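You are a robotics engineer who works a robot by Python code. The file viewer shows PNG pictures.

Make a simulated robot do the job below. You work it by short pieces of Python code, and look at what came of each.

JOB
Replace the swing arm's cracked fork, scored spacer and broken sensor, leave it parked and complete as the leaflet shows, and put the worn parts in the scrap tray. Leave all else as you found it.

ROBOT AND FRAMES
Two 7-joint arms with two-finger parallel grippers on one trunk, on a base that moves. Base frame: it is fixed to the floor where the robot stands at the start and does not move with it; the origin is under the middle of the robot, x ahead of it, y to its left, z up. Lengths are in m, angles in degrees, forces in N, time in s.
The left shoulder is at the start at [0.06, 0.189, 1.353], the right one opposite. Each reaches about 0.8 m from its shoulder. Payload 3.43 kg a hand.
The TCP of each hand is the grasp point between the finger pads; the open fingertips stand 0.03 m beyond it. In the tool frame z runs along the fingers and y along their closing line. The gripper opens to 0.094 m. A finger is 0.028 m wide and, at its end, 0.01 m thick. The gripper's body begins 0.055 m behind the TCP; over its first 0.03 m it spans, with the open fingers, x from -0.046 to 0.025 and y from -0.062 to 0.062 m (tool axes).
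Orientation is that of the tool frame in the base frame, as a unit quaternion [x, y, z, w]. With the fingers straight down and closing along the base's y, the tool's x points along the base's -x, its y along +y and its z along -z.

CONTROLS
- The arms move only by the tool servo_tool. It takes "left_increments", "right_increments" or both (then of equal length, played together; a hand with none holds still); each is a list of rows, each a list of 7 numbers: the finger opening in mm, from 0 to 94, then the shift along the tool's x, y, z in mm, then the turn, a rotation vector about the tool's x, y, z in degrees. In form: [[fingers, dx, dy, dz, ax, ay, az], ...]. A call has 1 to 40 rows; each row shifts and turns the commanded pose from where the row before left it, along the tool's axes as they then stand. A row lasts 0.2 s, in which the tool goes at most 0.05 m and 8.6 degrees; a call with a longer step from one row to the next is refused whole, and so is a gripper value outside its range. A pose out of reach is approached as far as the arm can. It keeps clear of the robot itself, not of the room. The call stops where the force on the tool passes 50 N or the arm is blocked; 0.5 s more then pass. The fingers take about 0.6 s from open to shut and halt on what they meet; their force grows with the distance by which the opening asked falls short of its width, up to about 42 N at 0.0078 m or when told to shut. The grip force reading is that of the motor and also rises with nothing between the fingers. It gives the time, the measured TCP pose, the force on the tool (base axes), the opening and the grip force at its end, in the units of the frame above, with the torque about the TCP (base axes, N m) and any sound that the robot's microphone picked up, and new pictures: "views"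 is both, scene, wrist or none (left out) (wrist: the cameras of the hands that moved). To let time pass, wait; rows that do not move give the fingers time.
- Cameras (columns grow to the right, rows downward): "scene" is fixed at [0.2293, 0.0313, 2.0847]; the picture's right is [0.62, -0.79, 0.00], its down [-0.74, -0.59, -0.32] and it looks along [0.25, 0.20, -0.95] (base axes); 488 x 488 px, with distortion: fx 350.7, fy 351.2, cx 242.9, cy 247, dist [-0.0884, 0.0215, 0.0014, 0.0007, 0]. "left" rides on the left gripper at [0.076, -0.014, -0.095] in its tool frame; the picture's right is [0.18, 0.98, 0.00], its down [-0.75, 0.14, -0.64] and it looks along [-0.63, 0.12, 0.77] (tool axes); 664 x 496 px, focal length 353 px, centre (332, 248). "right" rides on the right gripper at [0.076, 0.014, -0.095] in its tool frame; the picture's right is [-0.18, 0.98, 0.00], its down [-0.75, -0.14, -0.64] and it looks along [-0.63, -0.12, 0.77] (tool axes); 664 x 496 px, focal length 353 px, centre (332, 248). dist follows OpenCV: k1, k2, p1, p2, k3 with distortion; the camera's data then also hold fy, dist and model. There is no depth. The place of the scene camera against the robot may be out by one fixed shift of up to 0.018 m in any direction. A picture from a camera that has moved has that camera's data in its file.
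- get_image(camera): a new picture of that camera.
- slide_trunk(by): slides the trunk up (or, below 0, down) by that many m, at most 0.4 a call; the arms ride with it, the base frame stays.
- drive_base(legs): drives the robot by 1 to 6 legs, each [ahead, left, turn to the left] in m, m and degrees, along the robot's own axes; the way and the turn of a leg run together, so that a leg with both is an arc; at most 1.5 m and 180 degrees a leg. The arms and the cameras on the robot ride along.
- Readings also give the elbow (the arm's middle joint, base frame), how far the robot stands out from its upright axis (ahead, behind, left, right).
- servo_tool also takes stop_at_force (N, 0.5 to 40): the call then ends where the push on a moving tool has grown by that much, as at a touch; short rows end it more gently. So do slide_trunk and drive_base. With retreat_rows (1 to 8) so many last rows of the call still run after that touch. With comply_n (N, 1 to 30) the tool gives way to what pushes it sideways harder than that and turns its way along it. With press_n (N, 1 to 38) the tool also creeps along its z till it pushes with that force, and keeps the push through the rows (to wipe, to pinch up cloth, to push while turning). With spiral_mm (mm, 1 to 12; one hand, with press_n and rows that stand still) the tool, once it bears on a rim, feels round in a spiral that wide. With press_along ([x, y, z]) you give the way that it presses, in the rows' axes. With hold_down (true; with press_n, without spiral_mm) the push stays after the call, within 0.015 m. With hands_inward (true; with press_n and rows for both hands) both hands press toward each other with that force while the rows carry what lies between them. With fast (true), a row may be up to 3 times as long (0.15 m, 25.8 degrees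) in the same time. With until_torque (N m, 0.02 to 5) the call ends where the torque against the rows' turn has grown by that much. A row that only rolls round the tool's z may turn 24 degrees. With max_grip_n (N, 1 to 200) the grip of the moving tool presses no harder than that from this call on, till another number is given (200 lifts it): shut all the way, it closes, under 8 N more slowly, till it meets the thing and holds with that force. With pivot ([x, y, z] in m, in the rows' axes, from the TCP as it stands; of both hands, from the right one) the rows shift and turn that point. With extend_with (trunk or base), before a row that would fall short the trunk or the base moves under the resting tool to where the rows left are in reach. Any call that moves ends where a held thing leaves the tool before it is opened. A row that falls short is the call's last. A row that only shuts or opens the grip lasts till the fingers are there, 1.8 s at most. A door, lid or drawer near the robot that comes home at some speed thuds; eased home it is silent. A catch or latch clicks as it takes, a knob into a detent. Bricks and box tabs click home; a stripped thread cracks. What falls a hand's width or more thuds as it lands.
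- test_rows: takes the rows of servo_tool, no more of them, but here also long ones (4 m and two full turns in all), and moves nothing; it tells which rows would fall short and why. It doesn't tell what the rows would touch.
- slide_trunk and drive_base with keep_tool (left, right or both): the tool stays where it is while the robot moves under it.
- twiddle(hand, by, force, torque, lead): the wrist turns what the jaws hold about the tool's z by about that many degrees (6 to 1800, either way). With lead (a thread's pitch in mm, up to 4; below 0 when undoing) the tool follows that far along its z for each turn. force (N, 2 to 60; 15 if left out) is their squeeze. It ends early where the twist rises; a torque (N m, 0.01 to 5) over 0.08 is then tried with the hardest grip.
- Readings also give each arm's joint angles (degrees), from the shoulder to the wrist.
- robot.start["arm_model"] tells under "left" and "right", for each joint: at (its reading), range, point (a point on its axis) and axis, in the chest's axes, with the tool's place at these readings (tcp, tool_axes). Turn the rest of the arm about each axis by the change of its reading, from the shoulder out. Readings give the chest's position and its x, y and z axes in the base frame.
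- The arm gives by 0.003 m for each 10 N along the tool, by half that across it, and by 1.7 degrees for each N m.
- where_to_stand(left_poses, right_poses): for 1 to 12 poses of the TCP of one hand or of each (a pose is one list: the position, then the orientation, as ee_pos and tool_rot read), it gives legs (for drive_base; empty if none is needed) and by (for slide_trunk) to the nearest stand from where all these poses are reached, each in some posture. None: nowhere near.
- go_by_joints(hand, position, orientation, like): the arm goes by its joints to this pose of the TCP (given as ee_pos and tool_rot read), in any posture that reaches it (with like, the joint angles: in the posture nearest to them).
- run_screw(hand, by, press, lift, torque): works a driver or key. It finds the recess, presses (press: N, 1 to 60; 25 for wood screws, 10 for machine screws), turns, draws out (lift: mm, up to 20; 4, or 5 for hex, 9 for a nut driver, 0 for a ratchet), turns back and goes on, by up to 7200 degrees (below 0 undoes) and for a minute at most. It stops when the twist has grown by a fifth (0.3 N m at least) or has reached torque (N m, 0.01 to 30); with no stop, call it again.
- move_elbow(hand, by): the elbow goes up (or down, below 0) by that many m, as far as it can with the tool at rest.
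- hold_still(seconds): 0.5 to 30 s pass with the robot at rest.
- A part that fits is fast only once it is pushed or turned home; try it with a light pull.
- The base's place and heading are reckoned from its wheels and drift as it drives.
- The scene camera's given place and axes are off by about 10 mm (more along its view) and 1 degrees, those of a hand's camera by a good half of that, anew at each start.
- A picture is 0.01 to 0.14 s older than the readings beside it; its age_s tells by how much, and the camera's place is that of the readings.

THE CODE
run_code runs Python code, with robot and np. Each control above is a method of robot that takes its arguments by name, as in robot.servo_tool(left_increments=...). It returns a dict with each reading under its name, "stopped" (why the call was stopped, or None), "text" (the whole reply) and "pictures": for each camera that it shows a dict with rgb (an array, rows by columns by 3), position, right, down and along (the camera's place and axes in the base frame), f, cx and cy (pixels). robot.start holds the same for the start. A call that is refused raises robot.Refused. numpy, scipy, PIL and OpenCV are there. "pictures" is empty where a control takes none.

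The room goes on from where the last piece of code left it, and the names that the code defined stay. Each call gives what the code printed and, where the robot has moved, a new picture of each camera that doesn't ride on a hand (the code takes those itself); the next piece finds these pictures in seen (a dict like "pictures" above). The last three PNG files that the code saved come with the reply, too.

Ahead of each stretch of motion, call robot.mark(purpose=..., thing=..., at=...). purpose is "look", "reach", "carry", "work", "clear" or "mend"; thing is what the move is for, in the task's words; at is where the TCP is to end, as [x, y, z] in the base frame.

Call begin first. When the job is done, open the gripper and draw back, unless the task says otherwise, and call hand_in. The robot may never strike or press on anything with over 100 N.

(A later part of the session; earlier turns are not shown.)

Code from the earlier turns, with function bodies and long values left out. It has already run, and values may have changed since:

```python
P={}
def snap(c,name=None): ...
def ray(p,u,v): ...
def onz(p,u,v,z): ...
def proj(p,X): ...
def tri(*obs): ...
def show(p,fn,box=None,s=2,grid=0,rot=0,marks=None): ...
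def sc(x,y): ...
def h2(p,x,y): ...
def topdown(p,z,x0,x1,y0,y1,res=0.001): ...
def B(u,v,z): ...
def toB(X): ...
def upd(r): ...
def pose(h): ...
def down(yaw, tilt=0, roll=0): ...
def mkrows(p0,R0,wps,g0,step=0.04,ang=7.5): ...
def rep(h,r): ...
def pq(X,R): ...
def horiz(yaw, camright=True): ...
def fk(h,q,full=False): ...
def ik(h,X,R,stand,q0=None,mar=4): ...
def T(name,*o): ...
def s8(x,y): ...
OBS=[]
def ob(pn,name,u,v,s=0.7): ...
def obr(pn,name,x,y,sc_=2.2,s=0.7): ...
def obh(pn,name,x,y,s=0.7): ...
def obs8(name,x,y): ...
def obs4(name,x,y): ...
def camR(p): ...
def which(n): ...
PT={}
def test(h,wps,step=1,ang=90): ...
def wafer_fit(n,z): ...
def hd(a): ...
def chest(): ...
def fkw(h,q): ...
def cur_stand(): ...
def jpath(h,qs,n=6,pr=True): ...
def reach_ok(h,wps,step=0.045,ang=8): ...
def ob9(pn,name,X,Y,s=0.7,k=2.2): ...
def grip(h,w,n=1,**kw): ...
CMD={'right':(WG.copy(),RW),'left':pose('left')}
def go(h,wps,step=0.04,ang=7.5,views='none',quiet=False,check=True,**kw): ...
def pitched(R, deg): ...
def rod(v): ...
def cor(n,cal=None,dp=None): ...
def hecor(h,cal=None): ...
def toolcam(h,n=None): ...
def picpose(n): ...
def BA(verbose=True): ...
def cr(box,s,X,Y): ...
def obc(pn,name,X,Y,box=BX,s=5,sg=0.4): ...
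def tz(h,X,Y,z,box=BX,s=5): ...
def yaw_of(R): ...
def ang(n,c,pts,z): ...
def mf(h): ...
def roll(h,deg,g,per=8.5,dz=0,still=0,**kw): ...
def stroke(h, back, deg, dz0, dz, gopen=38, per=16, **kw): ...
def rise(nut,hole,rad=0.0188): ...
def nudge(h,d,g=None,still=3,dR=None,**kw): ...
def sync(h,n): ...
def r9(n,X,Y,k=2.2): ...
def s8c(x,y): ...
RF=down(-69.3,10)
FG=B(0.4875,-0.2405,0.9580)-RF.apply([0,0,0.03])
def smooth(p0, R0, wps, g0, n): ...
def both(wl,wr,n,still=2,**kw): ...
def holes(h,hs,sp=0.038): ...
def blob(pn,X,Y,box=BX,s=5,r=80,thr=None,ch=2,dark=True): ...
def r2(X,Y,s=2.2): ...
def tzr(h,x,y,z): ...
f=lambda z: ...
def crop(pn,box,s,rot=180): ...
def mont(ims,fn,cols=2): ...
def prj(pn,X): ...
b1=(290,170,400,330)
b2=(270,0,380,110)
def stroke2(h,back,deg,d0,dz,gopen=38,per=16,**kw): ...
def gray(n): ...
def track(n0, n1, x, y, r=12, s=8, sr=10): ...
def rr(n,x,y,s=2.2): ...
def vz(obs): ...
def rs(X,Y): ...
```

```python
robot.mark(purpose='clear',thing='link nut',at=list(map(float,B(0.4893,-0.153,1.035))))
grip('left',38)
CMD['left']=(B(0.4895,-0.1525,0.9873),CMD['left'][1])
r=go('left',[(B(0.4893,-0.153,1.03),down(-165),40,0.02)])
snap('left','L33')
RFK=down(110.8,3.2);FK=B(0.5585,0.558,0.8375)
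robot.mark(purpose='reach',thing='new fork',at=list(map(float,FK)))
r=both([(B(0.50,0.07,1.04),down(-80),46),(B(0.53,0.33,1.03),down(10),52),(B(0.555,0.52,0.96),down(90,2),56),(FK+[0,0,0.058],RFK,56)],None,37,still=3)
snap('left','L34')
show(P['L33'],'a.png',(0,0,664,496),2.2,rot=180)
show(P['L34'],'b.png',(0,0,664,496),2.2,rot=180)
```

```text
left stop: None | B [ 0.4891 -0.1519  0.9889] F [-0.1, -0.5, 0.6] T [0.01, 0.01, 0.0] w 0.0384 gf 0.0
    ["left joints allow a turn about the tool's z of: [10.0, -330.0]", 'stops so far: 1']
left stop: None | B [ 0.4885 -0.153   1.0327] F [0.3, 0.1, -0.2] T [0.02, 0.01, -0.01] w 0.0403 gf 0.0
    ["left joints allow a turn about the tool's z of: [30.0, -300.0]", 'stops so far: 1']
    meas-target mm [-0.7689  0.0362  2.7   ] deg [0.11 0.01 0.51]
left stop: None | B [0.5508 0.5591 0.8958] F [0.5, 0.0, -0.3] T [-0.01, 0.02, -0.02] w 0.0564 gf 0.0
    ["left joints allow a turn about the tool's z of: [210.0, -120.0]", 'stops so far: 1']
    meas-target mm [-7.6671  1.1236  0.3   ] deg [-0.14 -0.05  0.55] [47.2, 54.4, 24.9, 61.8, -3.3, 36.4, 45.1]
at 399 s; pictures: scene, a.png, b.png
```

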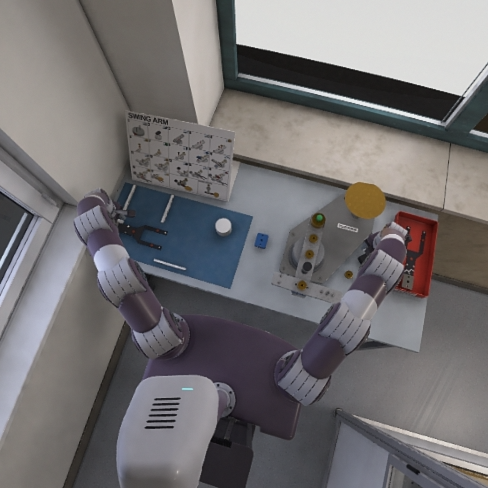

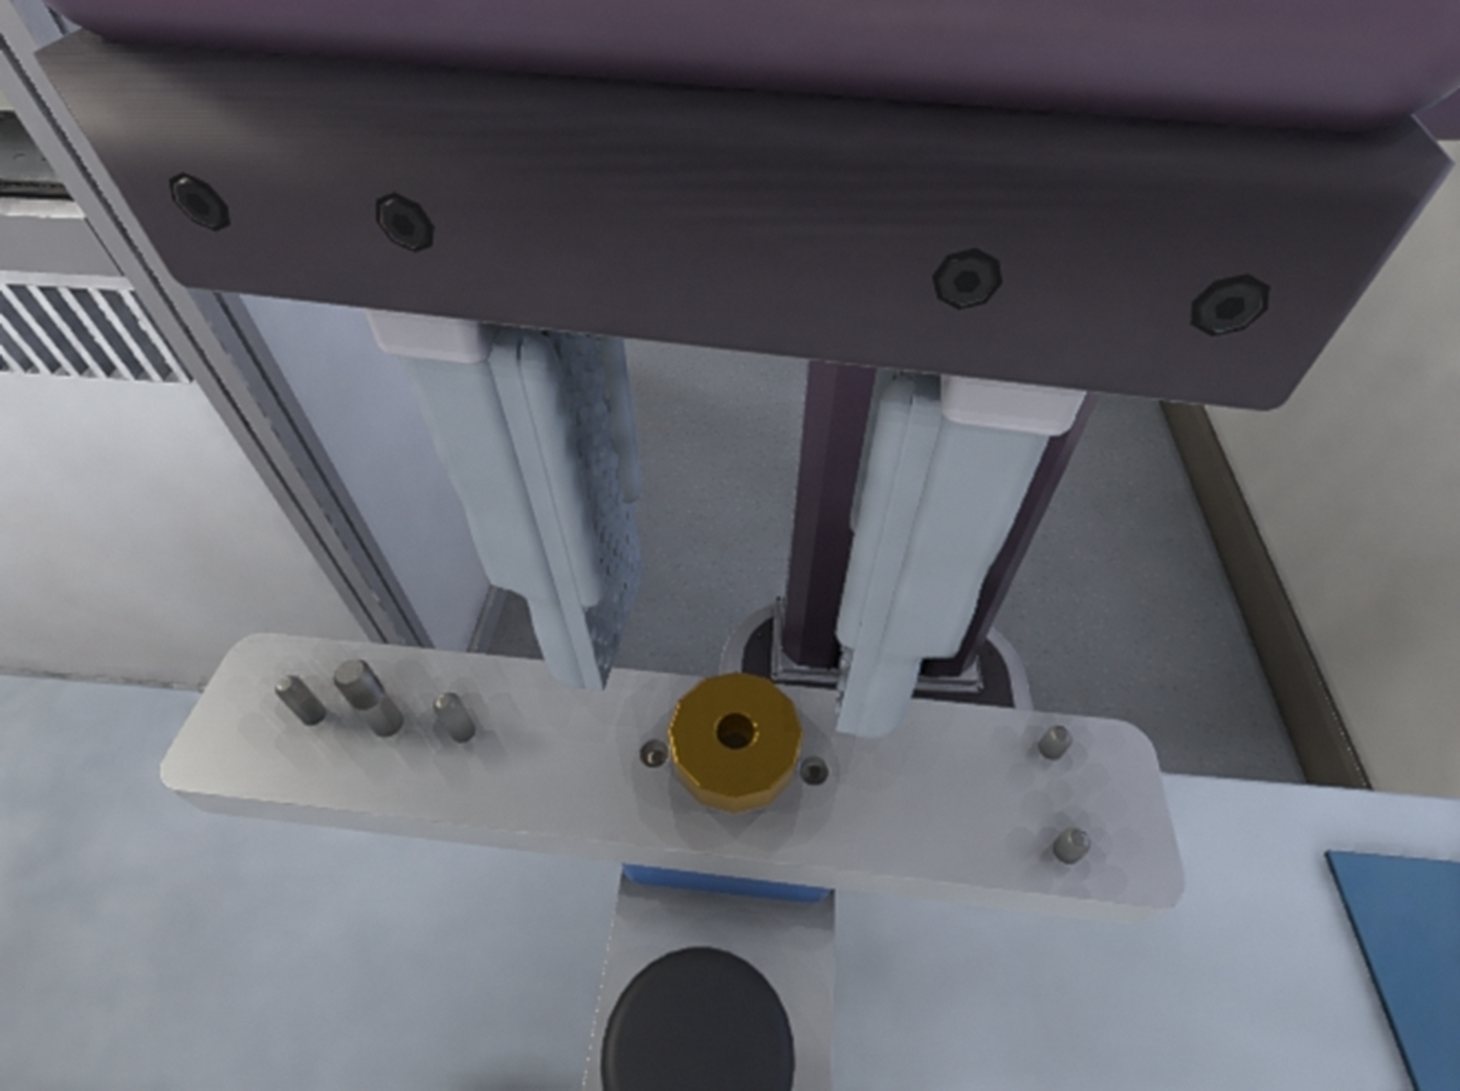

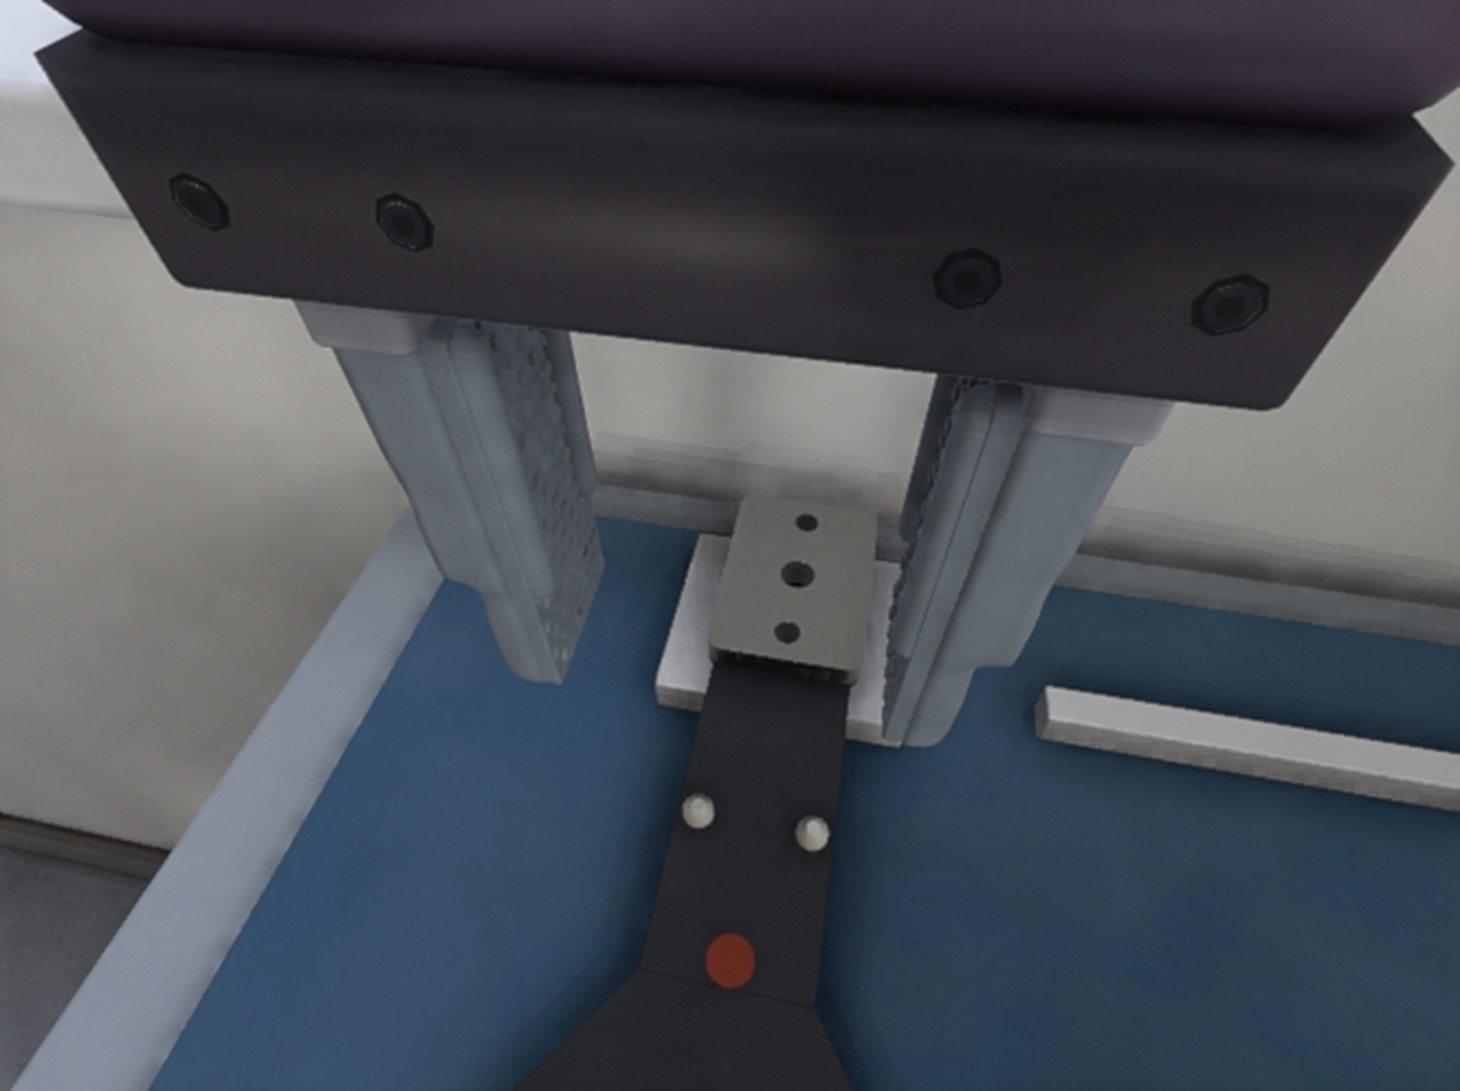

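```python
snap('right','R75')
show(P['R75'],'a.png',(240,60,420,240),7,rot=180)
mont([crop('L33',(430,150,560,210),8),crop('L33',(150,90,280,180),8),crop('L32',(0,0,664,496),1),crop('L33',(270,110,400,200),8)],'m2.png')
show(P['R45'],'c.png',(240,100,420,280),7,rot=180)
```

```text
at 399 s; pictures: a.png, c.png
```

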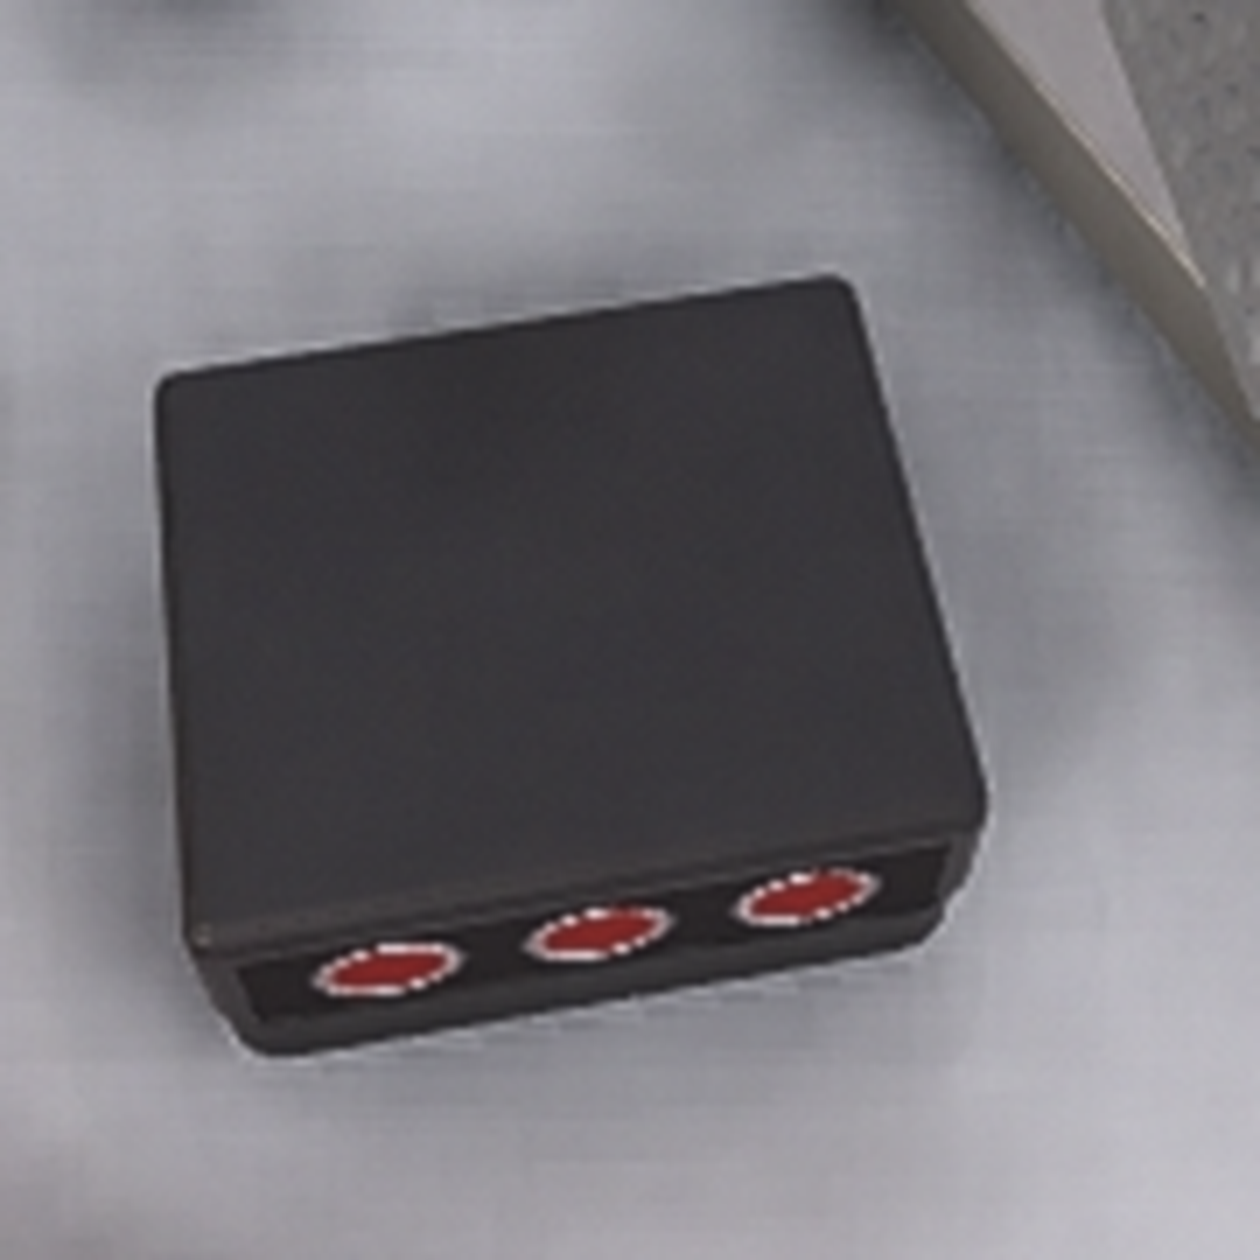

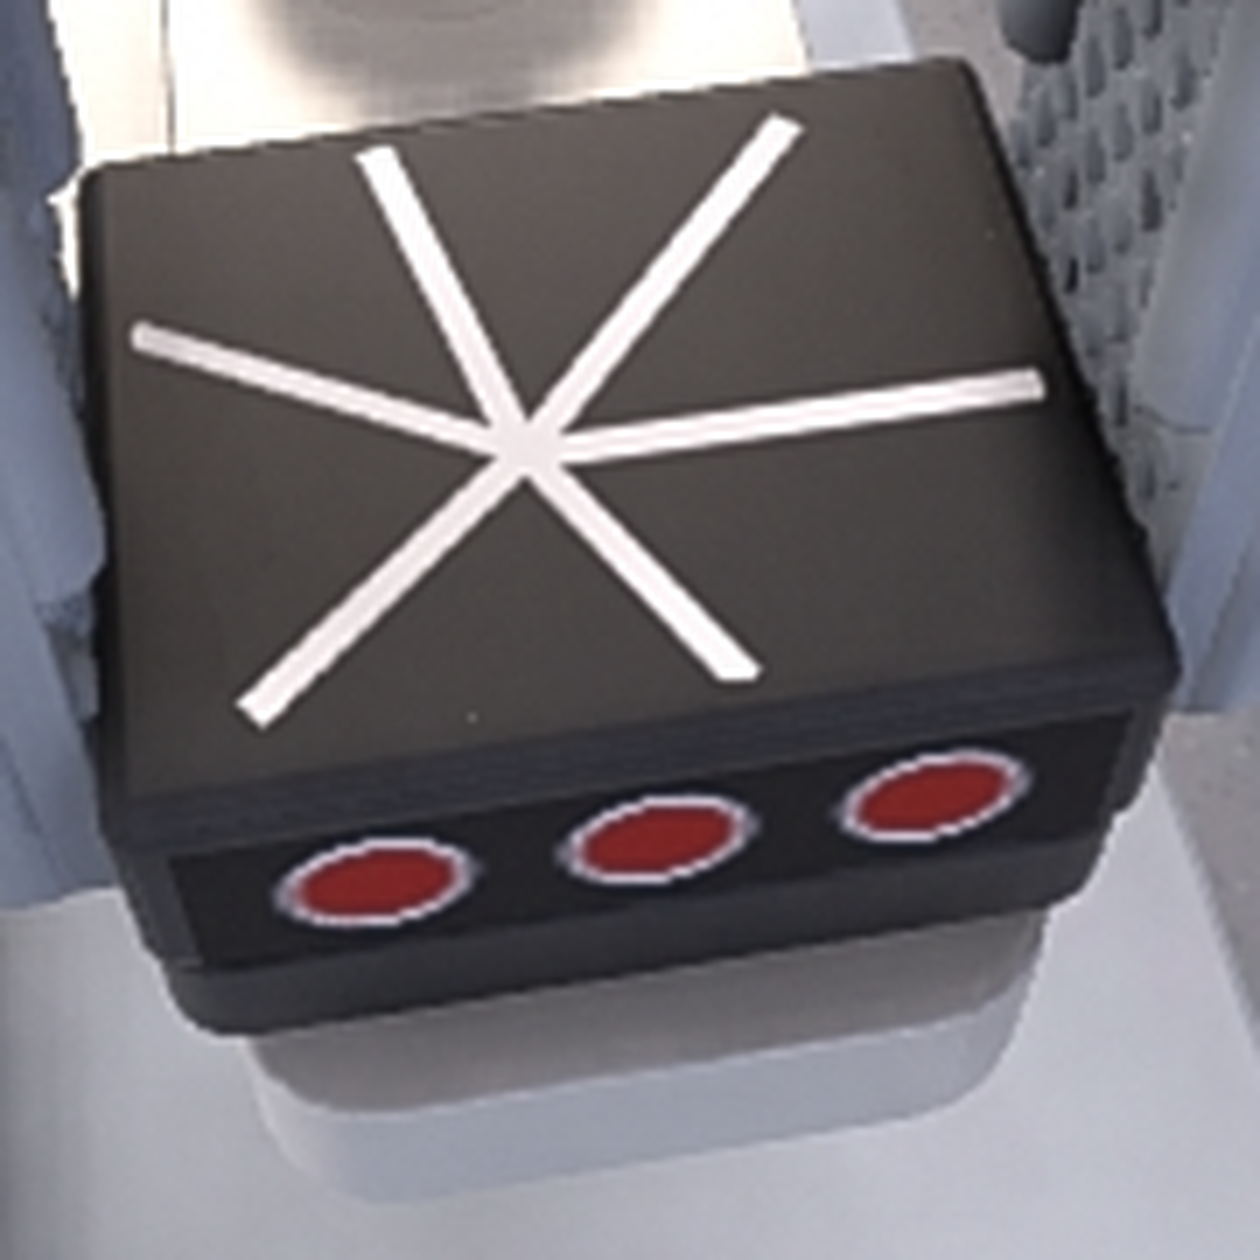

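```python
bo_=(240,100,420,280);bn_=(240,60,420,240)
# old sensor in the hand
for z in (0.012,0.0135,0.015):
    q=[tz('right',*x,z,box=bo_,s=7) for x in [(80,168),(968,55),(1180,660),(118,812)]]
    print(z,np.round(np.mean(q,0),2),np.round(q,1)[:,:2].tolist())
for z in (0.023,0.025):
    q=[tz('right',*x,z,box=bo_,s=7) for x in [(377,883),(659,839),(933,796)]];print('lens',z,np.round(q,1).tolist())
Q=[onz(cor('R75'),*cr(bn_,7,*x),0.8245) for x in [(152,378),(850,272),(990,812),(186,935)]]
print([toB(q)[:2].round(4) for q in Q],toB(np.mean(Q,0)))
for i in range(4):
    d=Q[(i+1)%4]-Q[i];print('   ',round(np.linalg.norm(d)*1000,1),round(np.degrees(np.arctan2(d[1],d[0])),1))
print(toB(picpose('R75')[0]),yaw_of(picpose('R75')[1]),toB(picpose('R45')[0]),yaw_of(picpose('R45')[1]))
print([(o[0],o[1]) for o in OBS if o[0] in('R45','R46','R44','R47','R48')])
mont([crop('L33',(430,150,560,230),6),crop('L33',(150,90,280,180),6),crop('L33',(270,110,400,200),6)],'m2.png')
show(P['L32'],'b.png',(0,0,664,496),2.2,rot=180)
```

```text
0.012 [ 0.35  0.02 12.  ] [[-18.4, 24.0], [-18.1, -23.9], [19.4, -23.7], [18.6, 23.7]]
0.0135 [-0.69 -0.14 13.5 ] [[-19.7, 24.2], [-19.5, -24.5], [18.6, -24.2], [17.8, 23.9]]
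0.015 [-1.73 -0.3  15.  ] [[-21.0, 24.4], [-20.8, -25.0], [17.9, -24.7], [17.0, 24.1]]
lens 0.023 [[18.7, 13.4, 23.0], [18.8, -0.1, 23.0], [18.9, -13.5, 23.0]]
lens 0.025 [[17.8, 13.4, 25.0], [17.9, -0.3, 25.0], [18.0, -13.9, 25.0]]
[array([ 0.651 , -0.3806]), array([ 0.6887, -0.3488]), array([ 0.7135, -0.3786]), array([ 0.6753, -0.4094])] [ 0.6821 -0.3793  0.8245]
    49.3 62.0
    38.8 -28.5
    49.1 -119.3
    37.7 151.9
[ 0.6845 -0.3769  0.889 ] 152.1 [ 0.4914 -0.0767  0.9916] -69.4
[('R48', 'lnut'), ('R48', 'lh1'), ('R48', 'fstud'), ('R48', 'fd1'), ('R48', 'hn1'), ('R48', 'n1'), ('R48', 'cb1'), ('R48', 'cb2'), ('R48', 'cb3'), ('R45', 'lh1'), ('R45', 'sFL'), ('R45', 'sp1'), ('R45', 'sp2'), ('R45', 'sp3')]
at 399 s; pictures: m2.png, b.png
```

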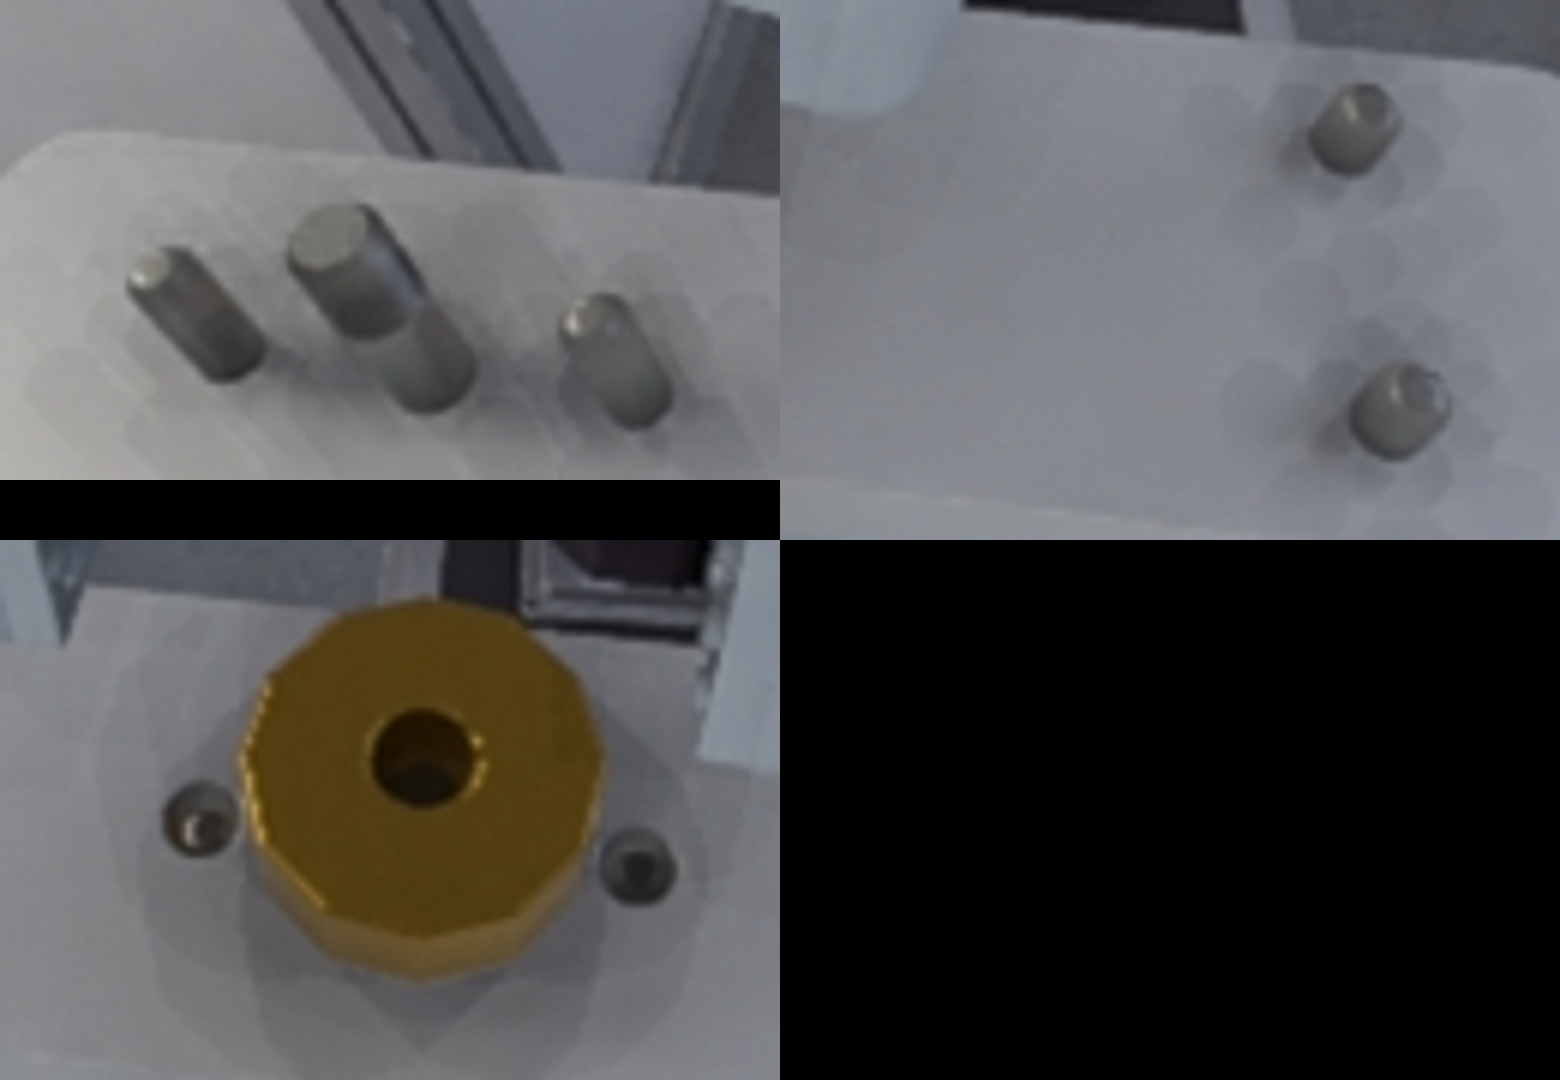

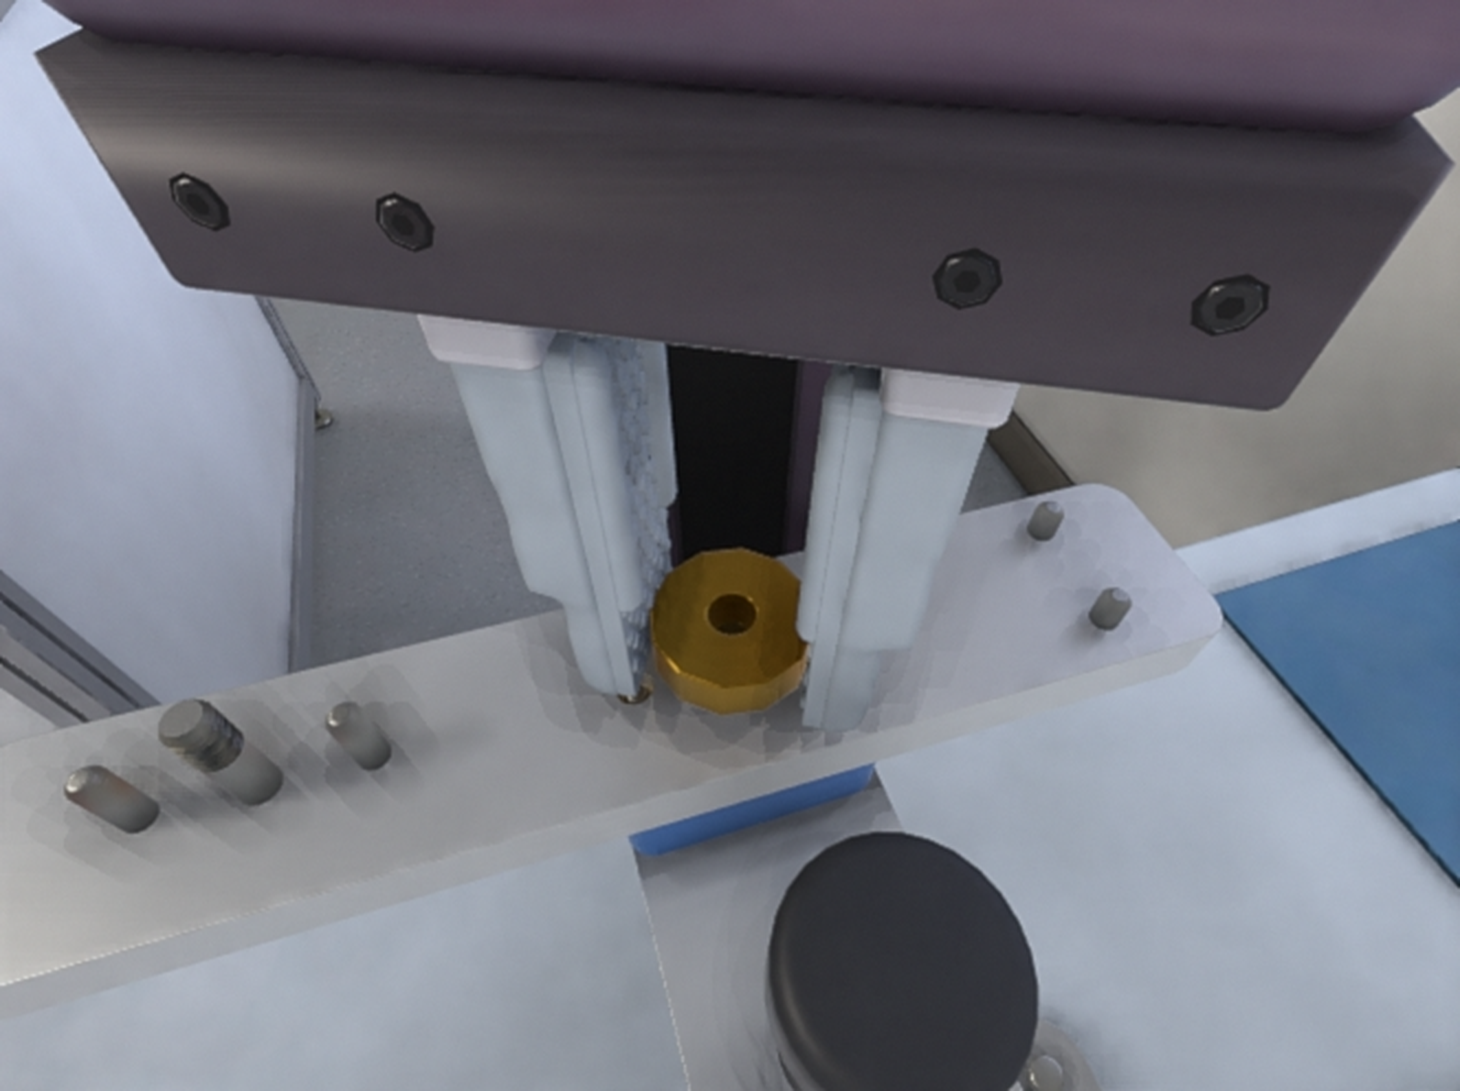

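```python
ba=(430,150,560,230);bb=(150,90,280,180);bc=(270,110,400,200)
obc('L33','fd2t',150,270,ba,6);obc('L33','fst',330,238,ba,6);obc('L33','fd1t',584,319,ba,6)
obc('L33','pg1t',1370-780,104,bb,6);obc('L33','pg2t',1421-780,390,bb,6)
obc('L33','lnut2',424,757-540,bc,6);obc('L33','ld2',202,829-540,bc,6);obc('L33','ld1',637,869-540,bc,6)
obr('L32','fd2t',77,782);obr('L32','fst',182,718);obr('L32','fd1t',338,715);obr('L32','pg1t',1052,508);obr('L32','pg2t',1118,594);obr('L32','lnut2',732,613);obr('L32','sFL',1045,1074)
obr('L30','fd2t',255,475);obr('L30','fst',312,465);obr('L30','fd1t',410,522);obr('L30','pg1t',1156,705);obr('L30','pg2t',1155,836);obr('L30','lnut2',731.5,613);obr('L30','sFL',410,1068)
obc('R73','pg1t',117,130,b1,7,sg=1.0);obc('R73','pg2t',381,101,b1,7,sg=1.0);obc('R73','fd1t',1181-770,222,b2,7,sg=1.0);obc('R73','fst',1265-770,626,b2,7,sg=1.0)
obr('R45','hn1',178,509);obr('R46','hn1',239,560);obr('R46','sFL',503,934);obr('R46','sBL',50,1016);obr('R46','lnut',689,418);obr('R45','lnut',670,351)
BA()
for k in ['pg1t','pg2t','fd1t','fst','fd2t','lnut2','lnut','fd1','fstud','fd2']: print(k,toB(PT[k]).round(4))
print(toB(picpose('R45')[0]),yaw_of(picpose('R45')[1]),toB(picpose('R46')[0]))
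p,R=picpose('R75');c=B(0.6821,-0.3793,0.8245)
for x,y in [(640,330),(950,700),(1280,1088)]:
    q=onz(cor('R75'),664-x/2.2-.5,496-y/2.2-.5,0.8105);print(toB(q),R.inv().apply(q-c)*1000)
```

```text
cost 553.7 1027 bad [('L30', 'sFL', array([-218.2,  -92.7])), ('L5', 'fh2', array([1.5, 0.1])), ('R4', 'sFL', array([-1.5,  0.4])), ('R5', 'sBB', array([-0.5,  1.6])), ('R73', 'fst', array([2.2, 0.6]))]
left [ 0.1499  0.2143 -1.5588] [ 0.6234  0.0471 -0.029 ]
right [-2.03    0.6604 11.1134] [ 0.921   0.4663 -0.4152]
scene [-10.2913   4.1722  -9.3494] [-0.5945 -0.6511  0.9053]
odo [ 0.0019  0.0001 -0.0008] [-0.0002  0.001  -0.0024] {'s1': array([ 0.0242,  0.0396, -0.0651]), 's2': array([ 0.0241,  0.0218, -0.0651]), 't1': array([0.0137, 0.0479, 0.028 ]), 't2': array([-0.0136,  0.0476,  0.0278])}
pg1t [ 0.4793 -0.0765  0.9603]
pg2t [ 0.5035 -0.0771  0.96  ]
fd1t [ 0.4878 -0.2193  0.9703]
fst [ 0.4868 -0.2381  0.9793]
fd2t [ 0.4854 -0.2583  0.9688]
lnut2 [ 0.4888 -0.1525  0.9691]
lnut [ 0.4894 -0.1522  0.9697]
fd1 [ 0.4874 -0.2183  0.9696]
fstud [ 0.4872 -0.2373  0.9783]
fd2 [ 0.4868 -0.2563  0.9691]
[ 0.4914 -0.0767  0.9915] -69.3 [ 0.4942 -0.0765  1.0122]
[ 0.5772 -0.2541  0.8105] [-163.4094   -0.9821   13.1819]
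[ 0.7217 -0.3358  0.8105] [ -7.6333 -58.3582  13.8838]
[ 0.7979 -0.3781  0.8105] [ 73.904  -89.1824  14.2501]
at 399 s; pictures: none, as the robot has not moved
```

```python
OBS[:]=[o for o in OBS if not ((o[0]=='L30' and o[1]=='sFL') or (o[0]=='R73' and o[1] in('pg1t','pg2t','fd1t','fst')))]
obr('L30','sFR',410,1068)
obr('R75','n1',596,486)
BA()
for k in ['pg1t','pg2t','fd1t','fst','fd2t','lnut2']: print(k,toB(PT[k]).round(4))
Q=[onz(cor('R75'),*cr(bn_,7,*x),0.8245) for x in [(152,378),(850,272),(990,812),(186,935)]]
c=np.mean(Q,0);print(toB(c),toB(picpose('R75')[0]))
sync('right','R75')
RNS=down(151.6);NS=c+[0,0,0.0135]
robot.mark(purpose='reach',thing='new sensor',at=list(map(float,NS)))
r=go('right',[(NS+[0,0,0.022],RNS,61,0.015),(NS,RNS,60,0.008)],stop_at_force=8)
snap('right','R76')
show(P['R76'],'c.png',bo_,7,rot=180)
```

```text
cost 107.7 1027 bad [('L30', 'sFR', array([-2. , -0.4])), ('L5', 'fh2', array([1.5, 0.1])), ('R5', 'sBB', array([-0.5,  1.5]))]
left [ 0.1886  0.0881 -1.3792] [ 0.6006  0.0374 -0.0069]
right [-2.0448  0.5582 11.2343] [ 0.9323  0.462  -0.4093]
scene [-9.7181  3.7725 -9.1947] [-0.6128 -0.6742  0.9172]
odo [ 0.002  -0.0001 -0.0004] [-0.0002  0.001  -0.0024] {'s1': array([ 0.0243,  0.0396, -0.065 ]), 's2': array([ 0.0242,  0.0218, -0.0649]), 't1': array([0.0137, 0.0478, 0.0281]), 't2': array([-0.0136,  0.0476,  0.0279])}
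pg1t [ 0.4808 -0.0781  0.9626]
pg2t [ 0.5045 -0.0788  0.9625]
fd1t [ 0.4872 -0.2193  0.9694]
fst [ 0.4864 -0.2376  0.979 ]
fd2t [ 0.4849 -0.2581  0.9682]
lnut2 [ 0.4893 -0.1525  0.9699]
[ 0.6829 -0.3793  0.8245] [ 0.6851 -0.3768  0.8888]
right stop: None | B [ 0.685  -0.3816  0.8374] F [-0.8, 0.8, -0.2] T [-0.03, 0.03, 0.0] w 0.0606 gf 0.1
    ["right joints allow a turn about the tool's z of: [320.0, -20.0]", 'stops so far: 1']
    meas-target mm [ 2.071 -2.251 -0.6  ] deg [-0.22  0.06  0.38]
at 403 s; pictures: scene, c.png
```

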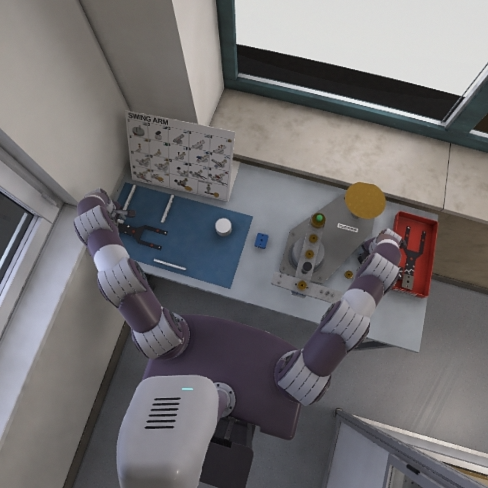

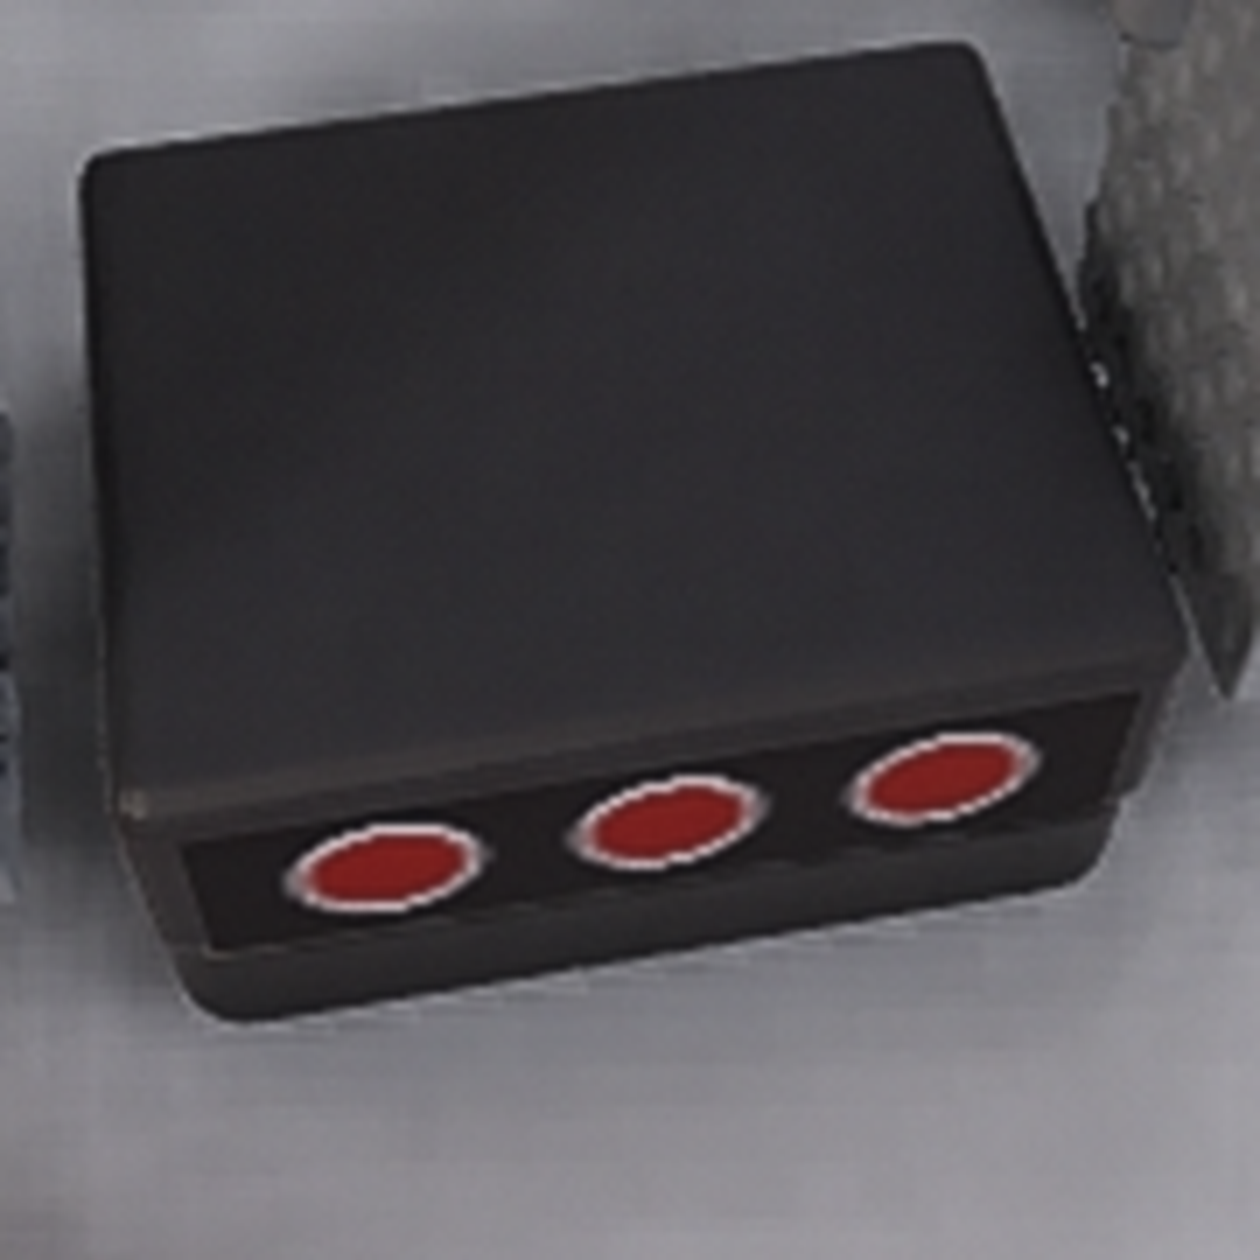

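```python
grip('right',0)
snap('right','R77')
RSN=down(-69.7)
SS=B(0.4920,-0.0774,0.9912)
robot.mark(purpose='carry',thing='new sensor',at=list(map(float,SS)))
r=both(None,[(NS+[0,0,0.035],RNS,0),(B(0.665,-0.36,0.99),down(115),0),(B(0.59,-0.26,1.065),down(45),0),(B(0.505,-0.10,1.075),down(-50),0),(SS+[0,0,0.066],RSN,0)],33,still=3)
snap('right','R78')
show(P['R78'],'a.png',(0,0,664,496),2.2,rot=180)
show(P['R78'],'c.png',bo_,7,rot=180)
```

```text
right stop: None | B [ 0.6851 -0.3816  0.8376] F [-0.8, -0.4, 2.8] T [-0.05, -0.06, -0.01] w 0.0491 gf 42.1
    ["right joints allow a turn about the tool's z of: [320.0, -20.0]", 'stops so far: 1']
right stop: None | B [ 0.4918 -0.0786  1.0583] F [0.2, -0.1, -0.2] T [0.01, 0.0, -0.01] w 0.0491 gf 41.8
    ["right joints allow a turn about the tool's z of: [60.0, -280.0]", 'stops so far: 1']
    meas-target mm [-0.2397 -1.2484  1.1   ] deg [ 0.03 -0.16  0.32] [-21.5, 2.6, 31.1, 114.4, 0.0, 31.7, 112.3]
at 411 s; pictures: scene, a.png, c.png
```

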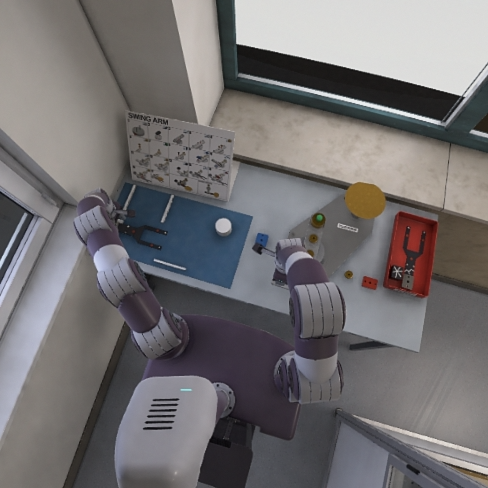

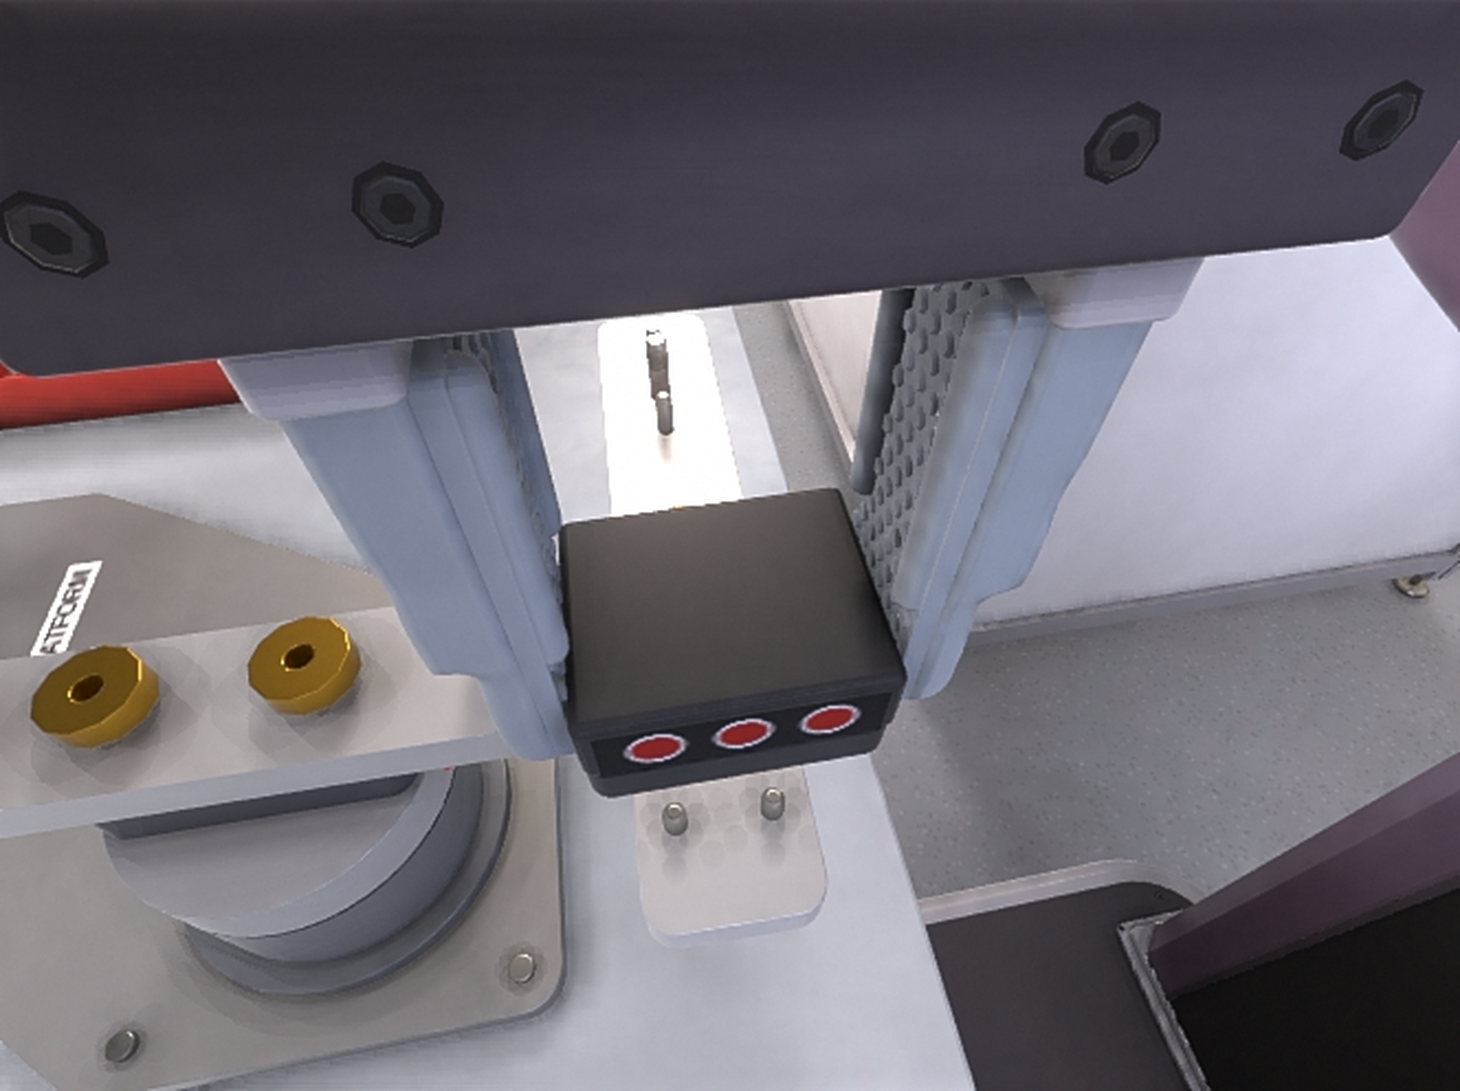

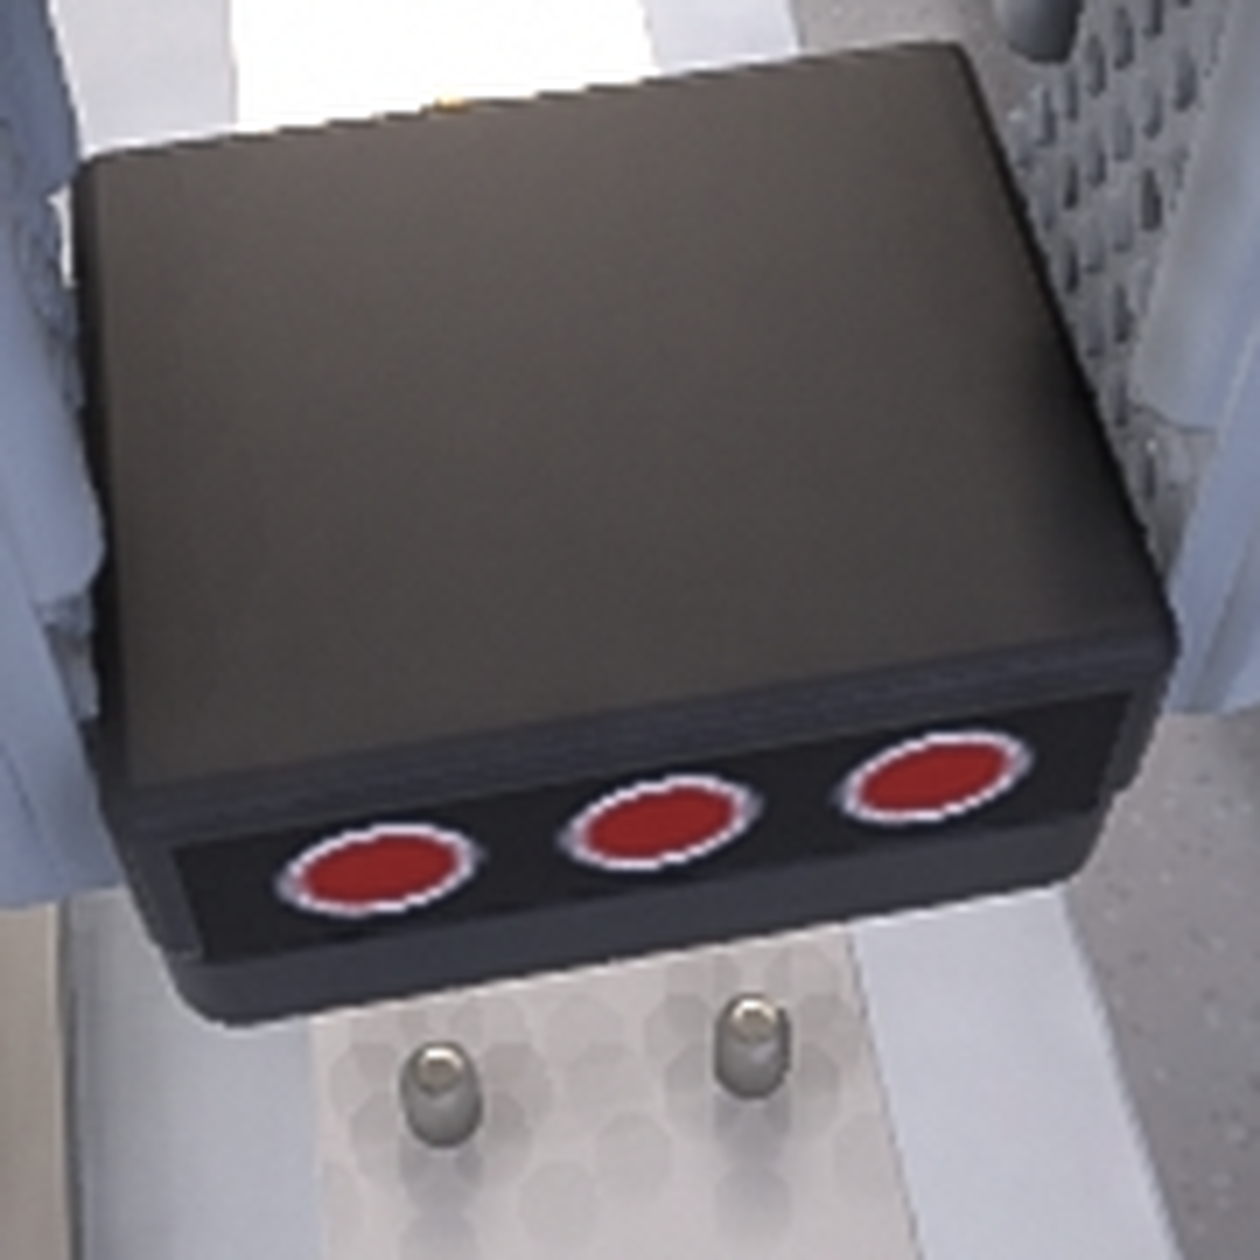

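```python
obc('R78','pg2t',438,1066,bo_,7);obc('R78','pg1t',752,1019,bo_,7)
obr('R78','hn1',299,657);obr('R78','hn2',86,689);obr('R78','sFL',522,967);obr('R78','sBL',121,1044);obr('R78','fd1t',663,398)
BA()
for k in ['pg1t','pg2t','fd1t','fst','fd2t','lnut2']: print(k,toB(PT[k]).round(4))
p,R=picpose('R78');print(toB(p),yaw_of(R),toB(p+R.apply([0,0,0.1]))-toB(p))
p,R=picpose('R45');print(toB(p),yaw_of(R),toB(p+R.apply([0,0,0.1]))-toB(p))
d=PT['pg2t']-PT['pg1t'];print(np.degrees(np.arctan2(d[1],d[0])));d=PT['lnut2']-PT['fst'];print(np.degrees(np.arctan2(d[1],d[0])));d=(PT['pg1t']+PT['pg2t'])/2-PT['fst'];print(np.degrees(np.arctan2(d[1],d[0])))
d=PT['lnut']-PT['fstud'];print('old',np.degrees(np.arctan2(d[1],d[0])))
```

```text
cost 110.4 1047 bad [('L5', 'fh2', array([1.5, 0. ])), ('R5', 'sBB', array([-0.5,  1.5]))]
left [ 0.2325 -0.0106 -1.3393] [ 0.5755  0.0203 -0.0046]
right [-2.0658  0.48   11.2656] [ 0.9137  0.4629 -0.4137]
scene [-9.8197  3.9648 -9.1941] [-0.6036 -0.6685  0.917 ]
odo [ 0.0019 -0.0001 -0.0003] [-0.0002  0.0009 -0.0024] {'s1': array([ 0.0244,  0.0395, -0.0649]), 's2': array([ 0.0243,  0.0217, -0.0649]), 't1': array([0.0137, 0.0478, 0.0282]), 't2': array([-0.0136,  0.0476,  0.0279])}
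pg1t [ 0.4799 -0.0771  0.9605]
pg2t [ 0.504  -0.078   0.9607]
fd1t [ 0.4862 -0.2201  0.9672]
fst [ 0.4855 -0.2387  0.977 ]
fd2t [ 0.4839 -0.2595  0.9661]
lnut2 [ 0.4885 -0.1524  0.9681]
[ 0.4917 -0.0778  1.0582] -69.3 [-0.   0.  -0.1]
[ 0.4915 -0.0767  0.9916] -69.3 [ 0.  -0.  -0.1]
19.747983051325072
109.78274206603177
109.52591236110067
old 110.33714297684038
at 411 s; pictures: none, as the robot has not moved
```

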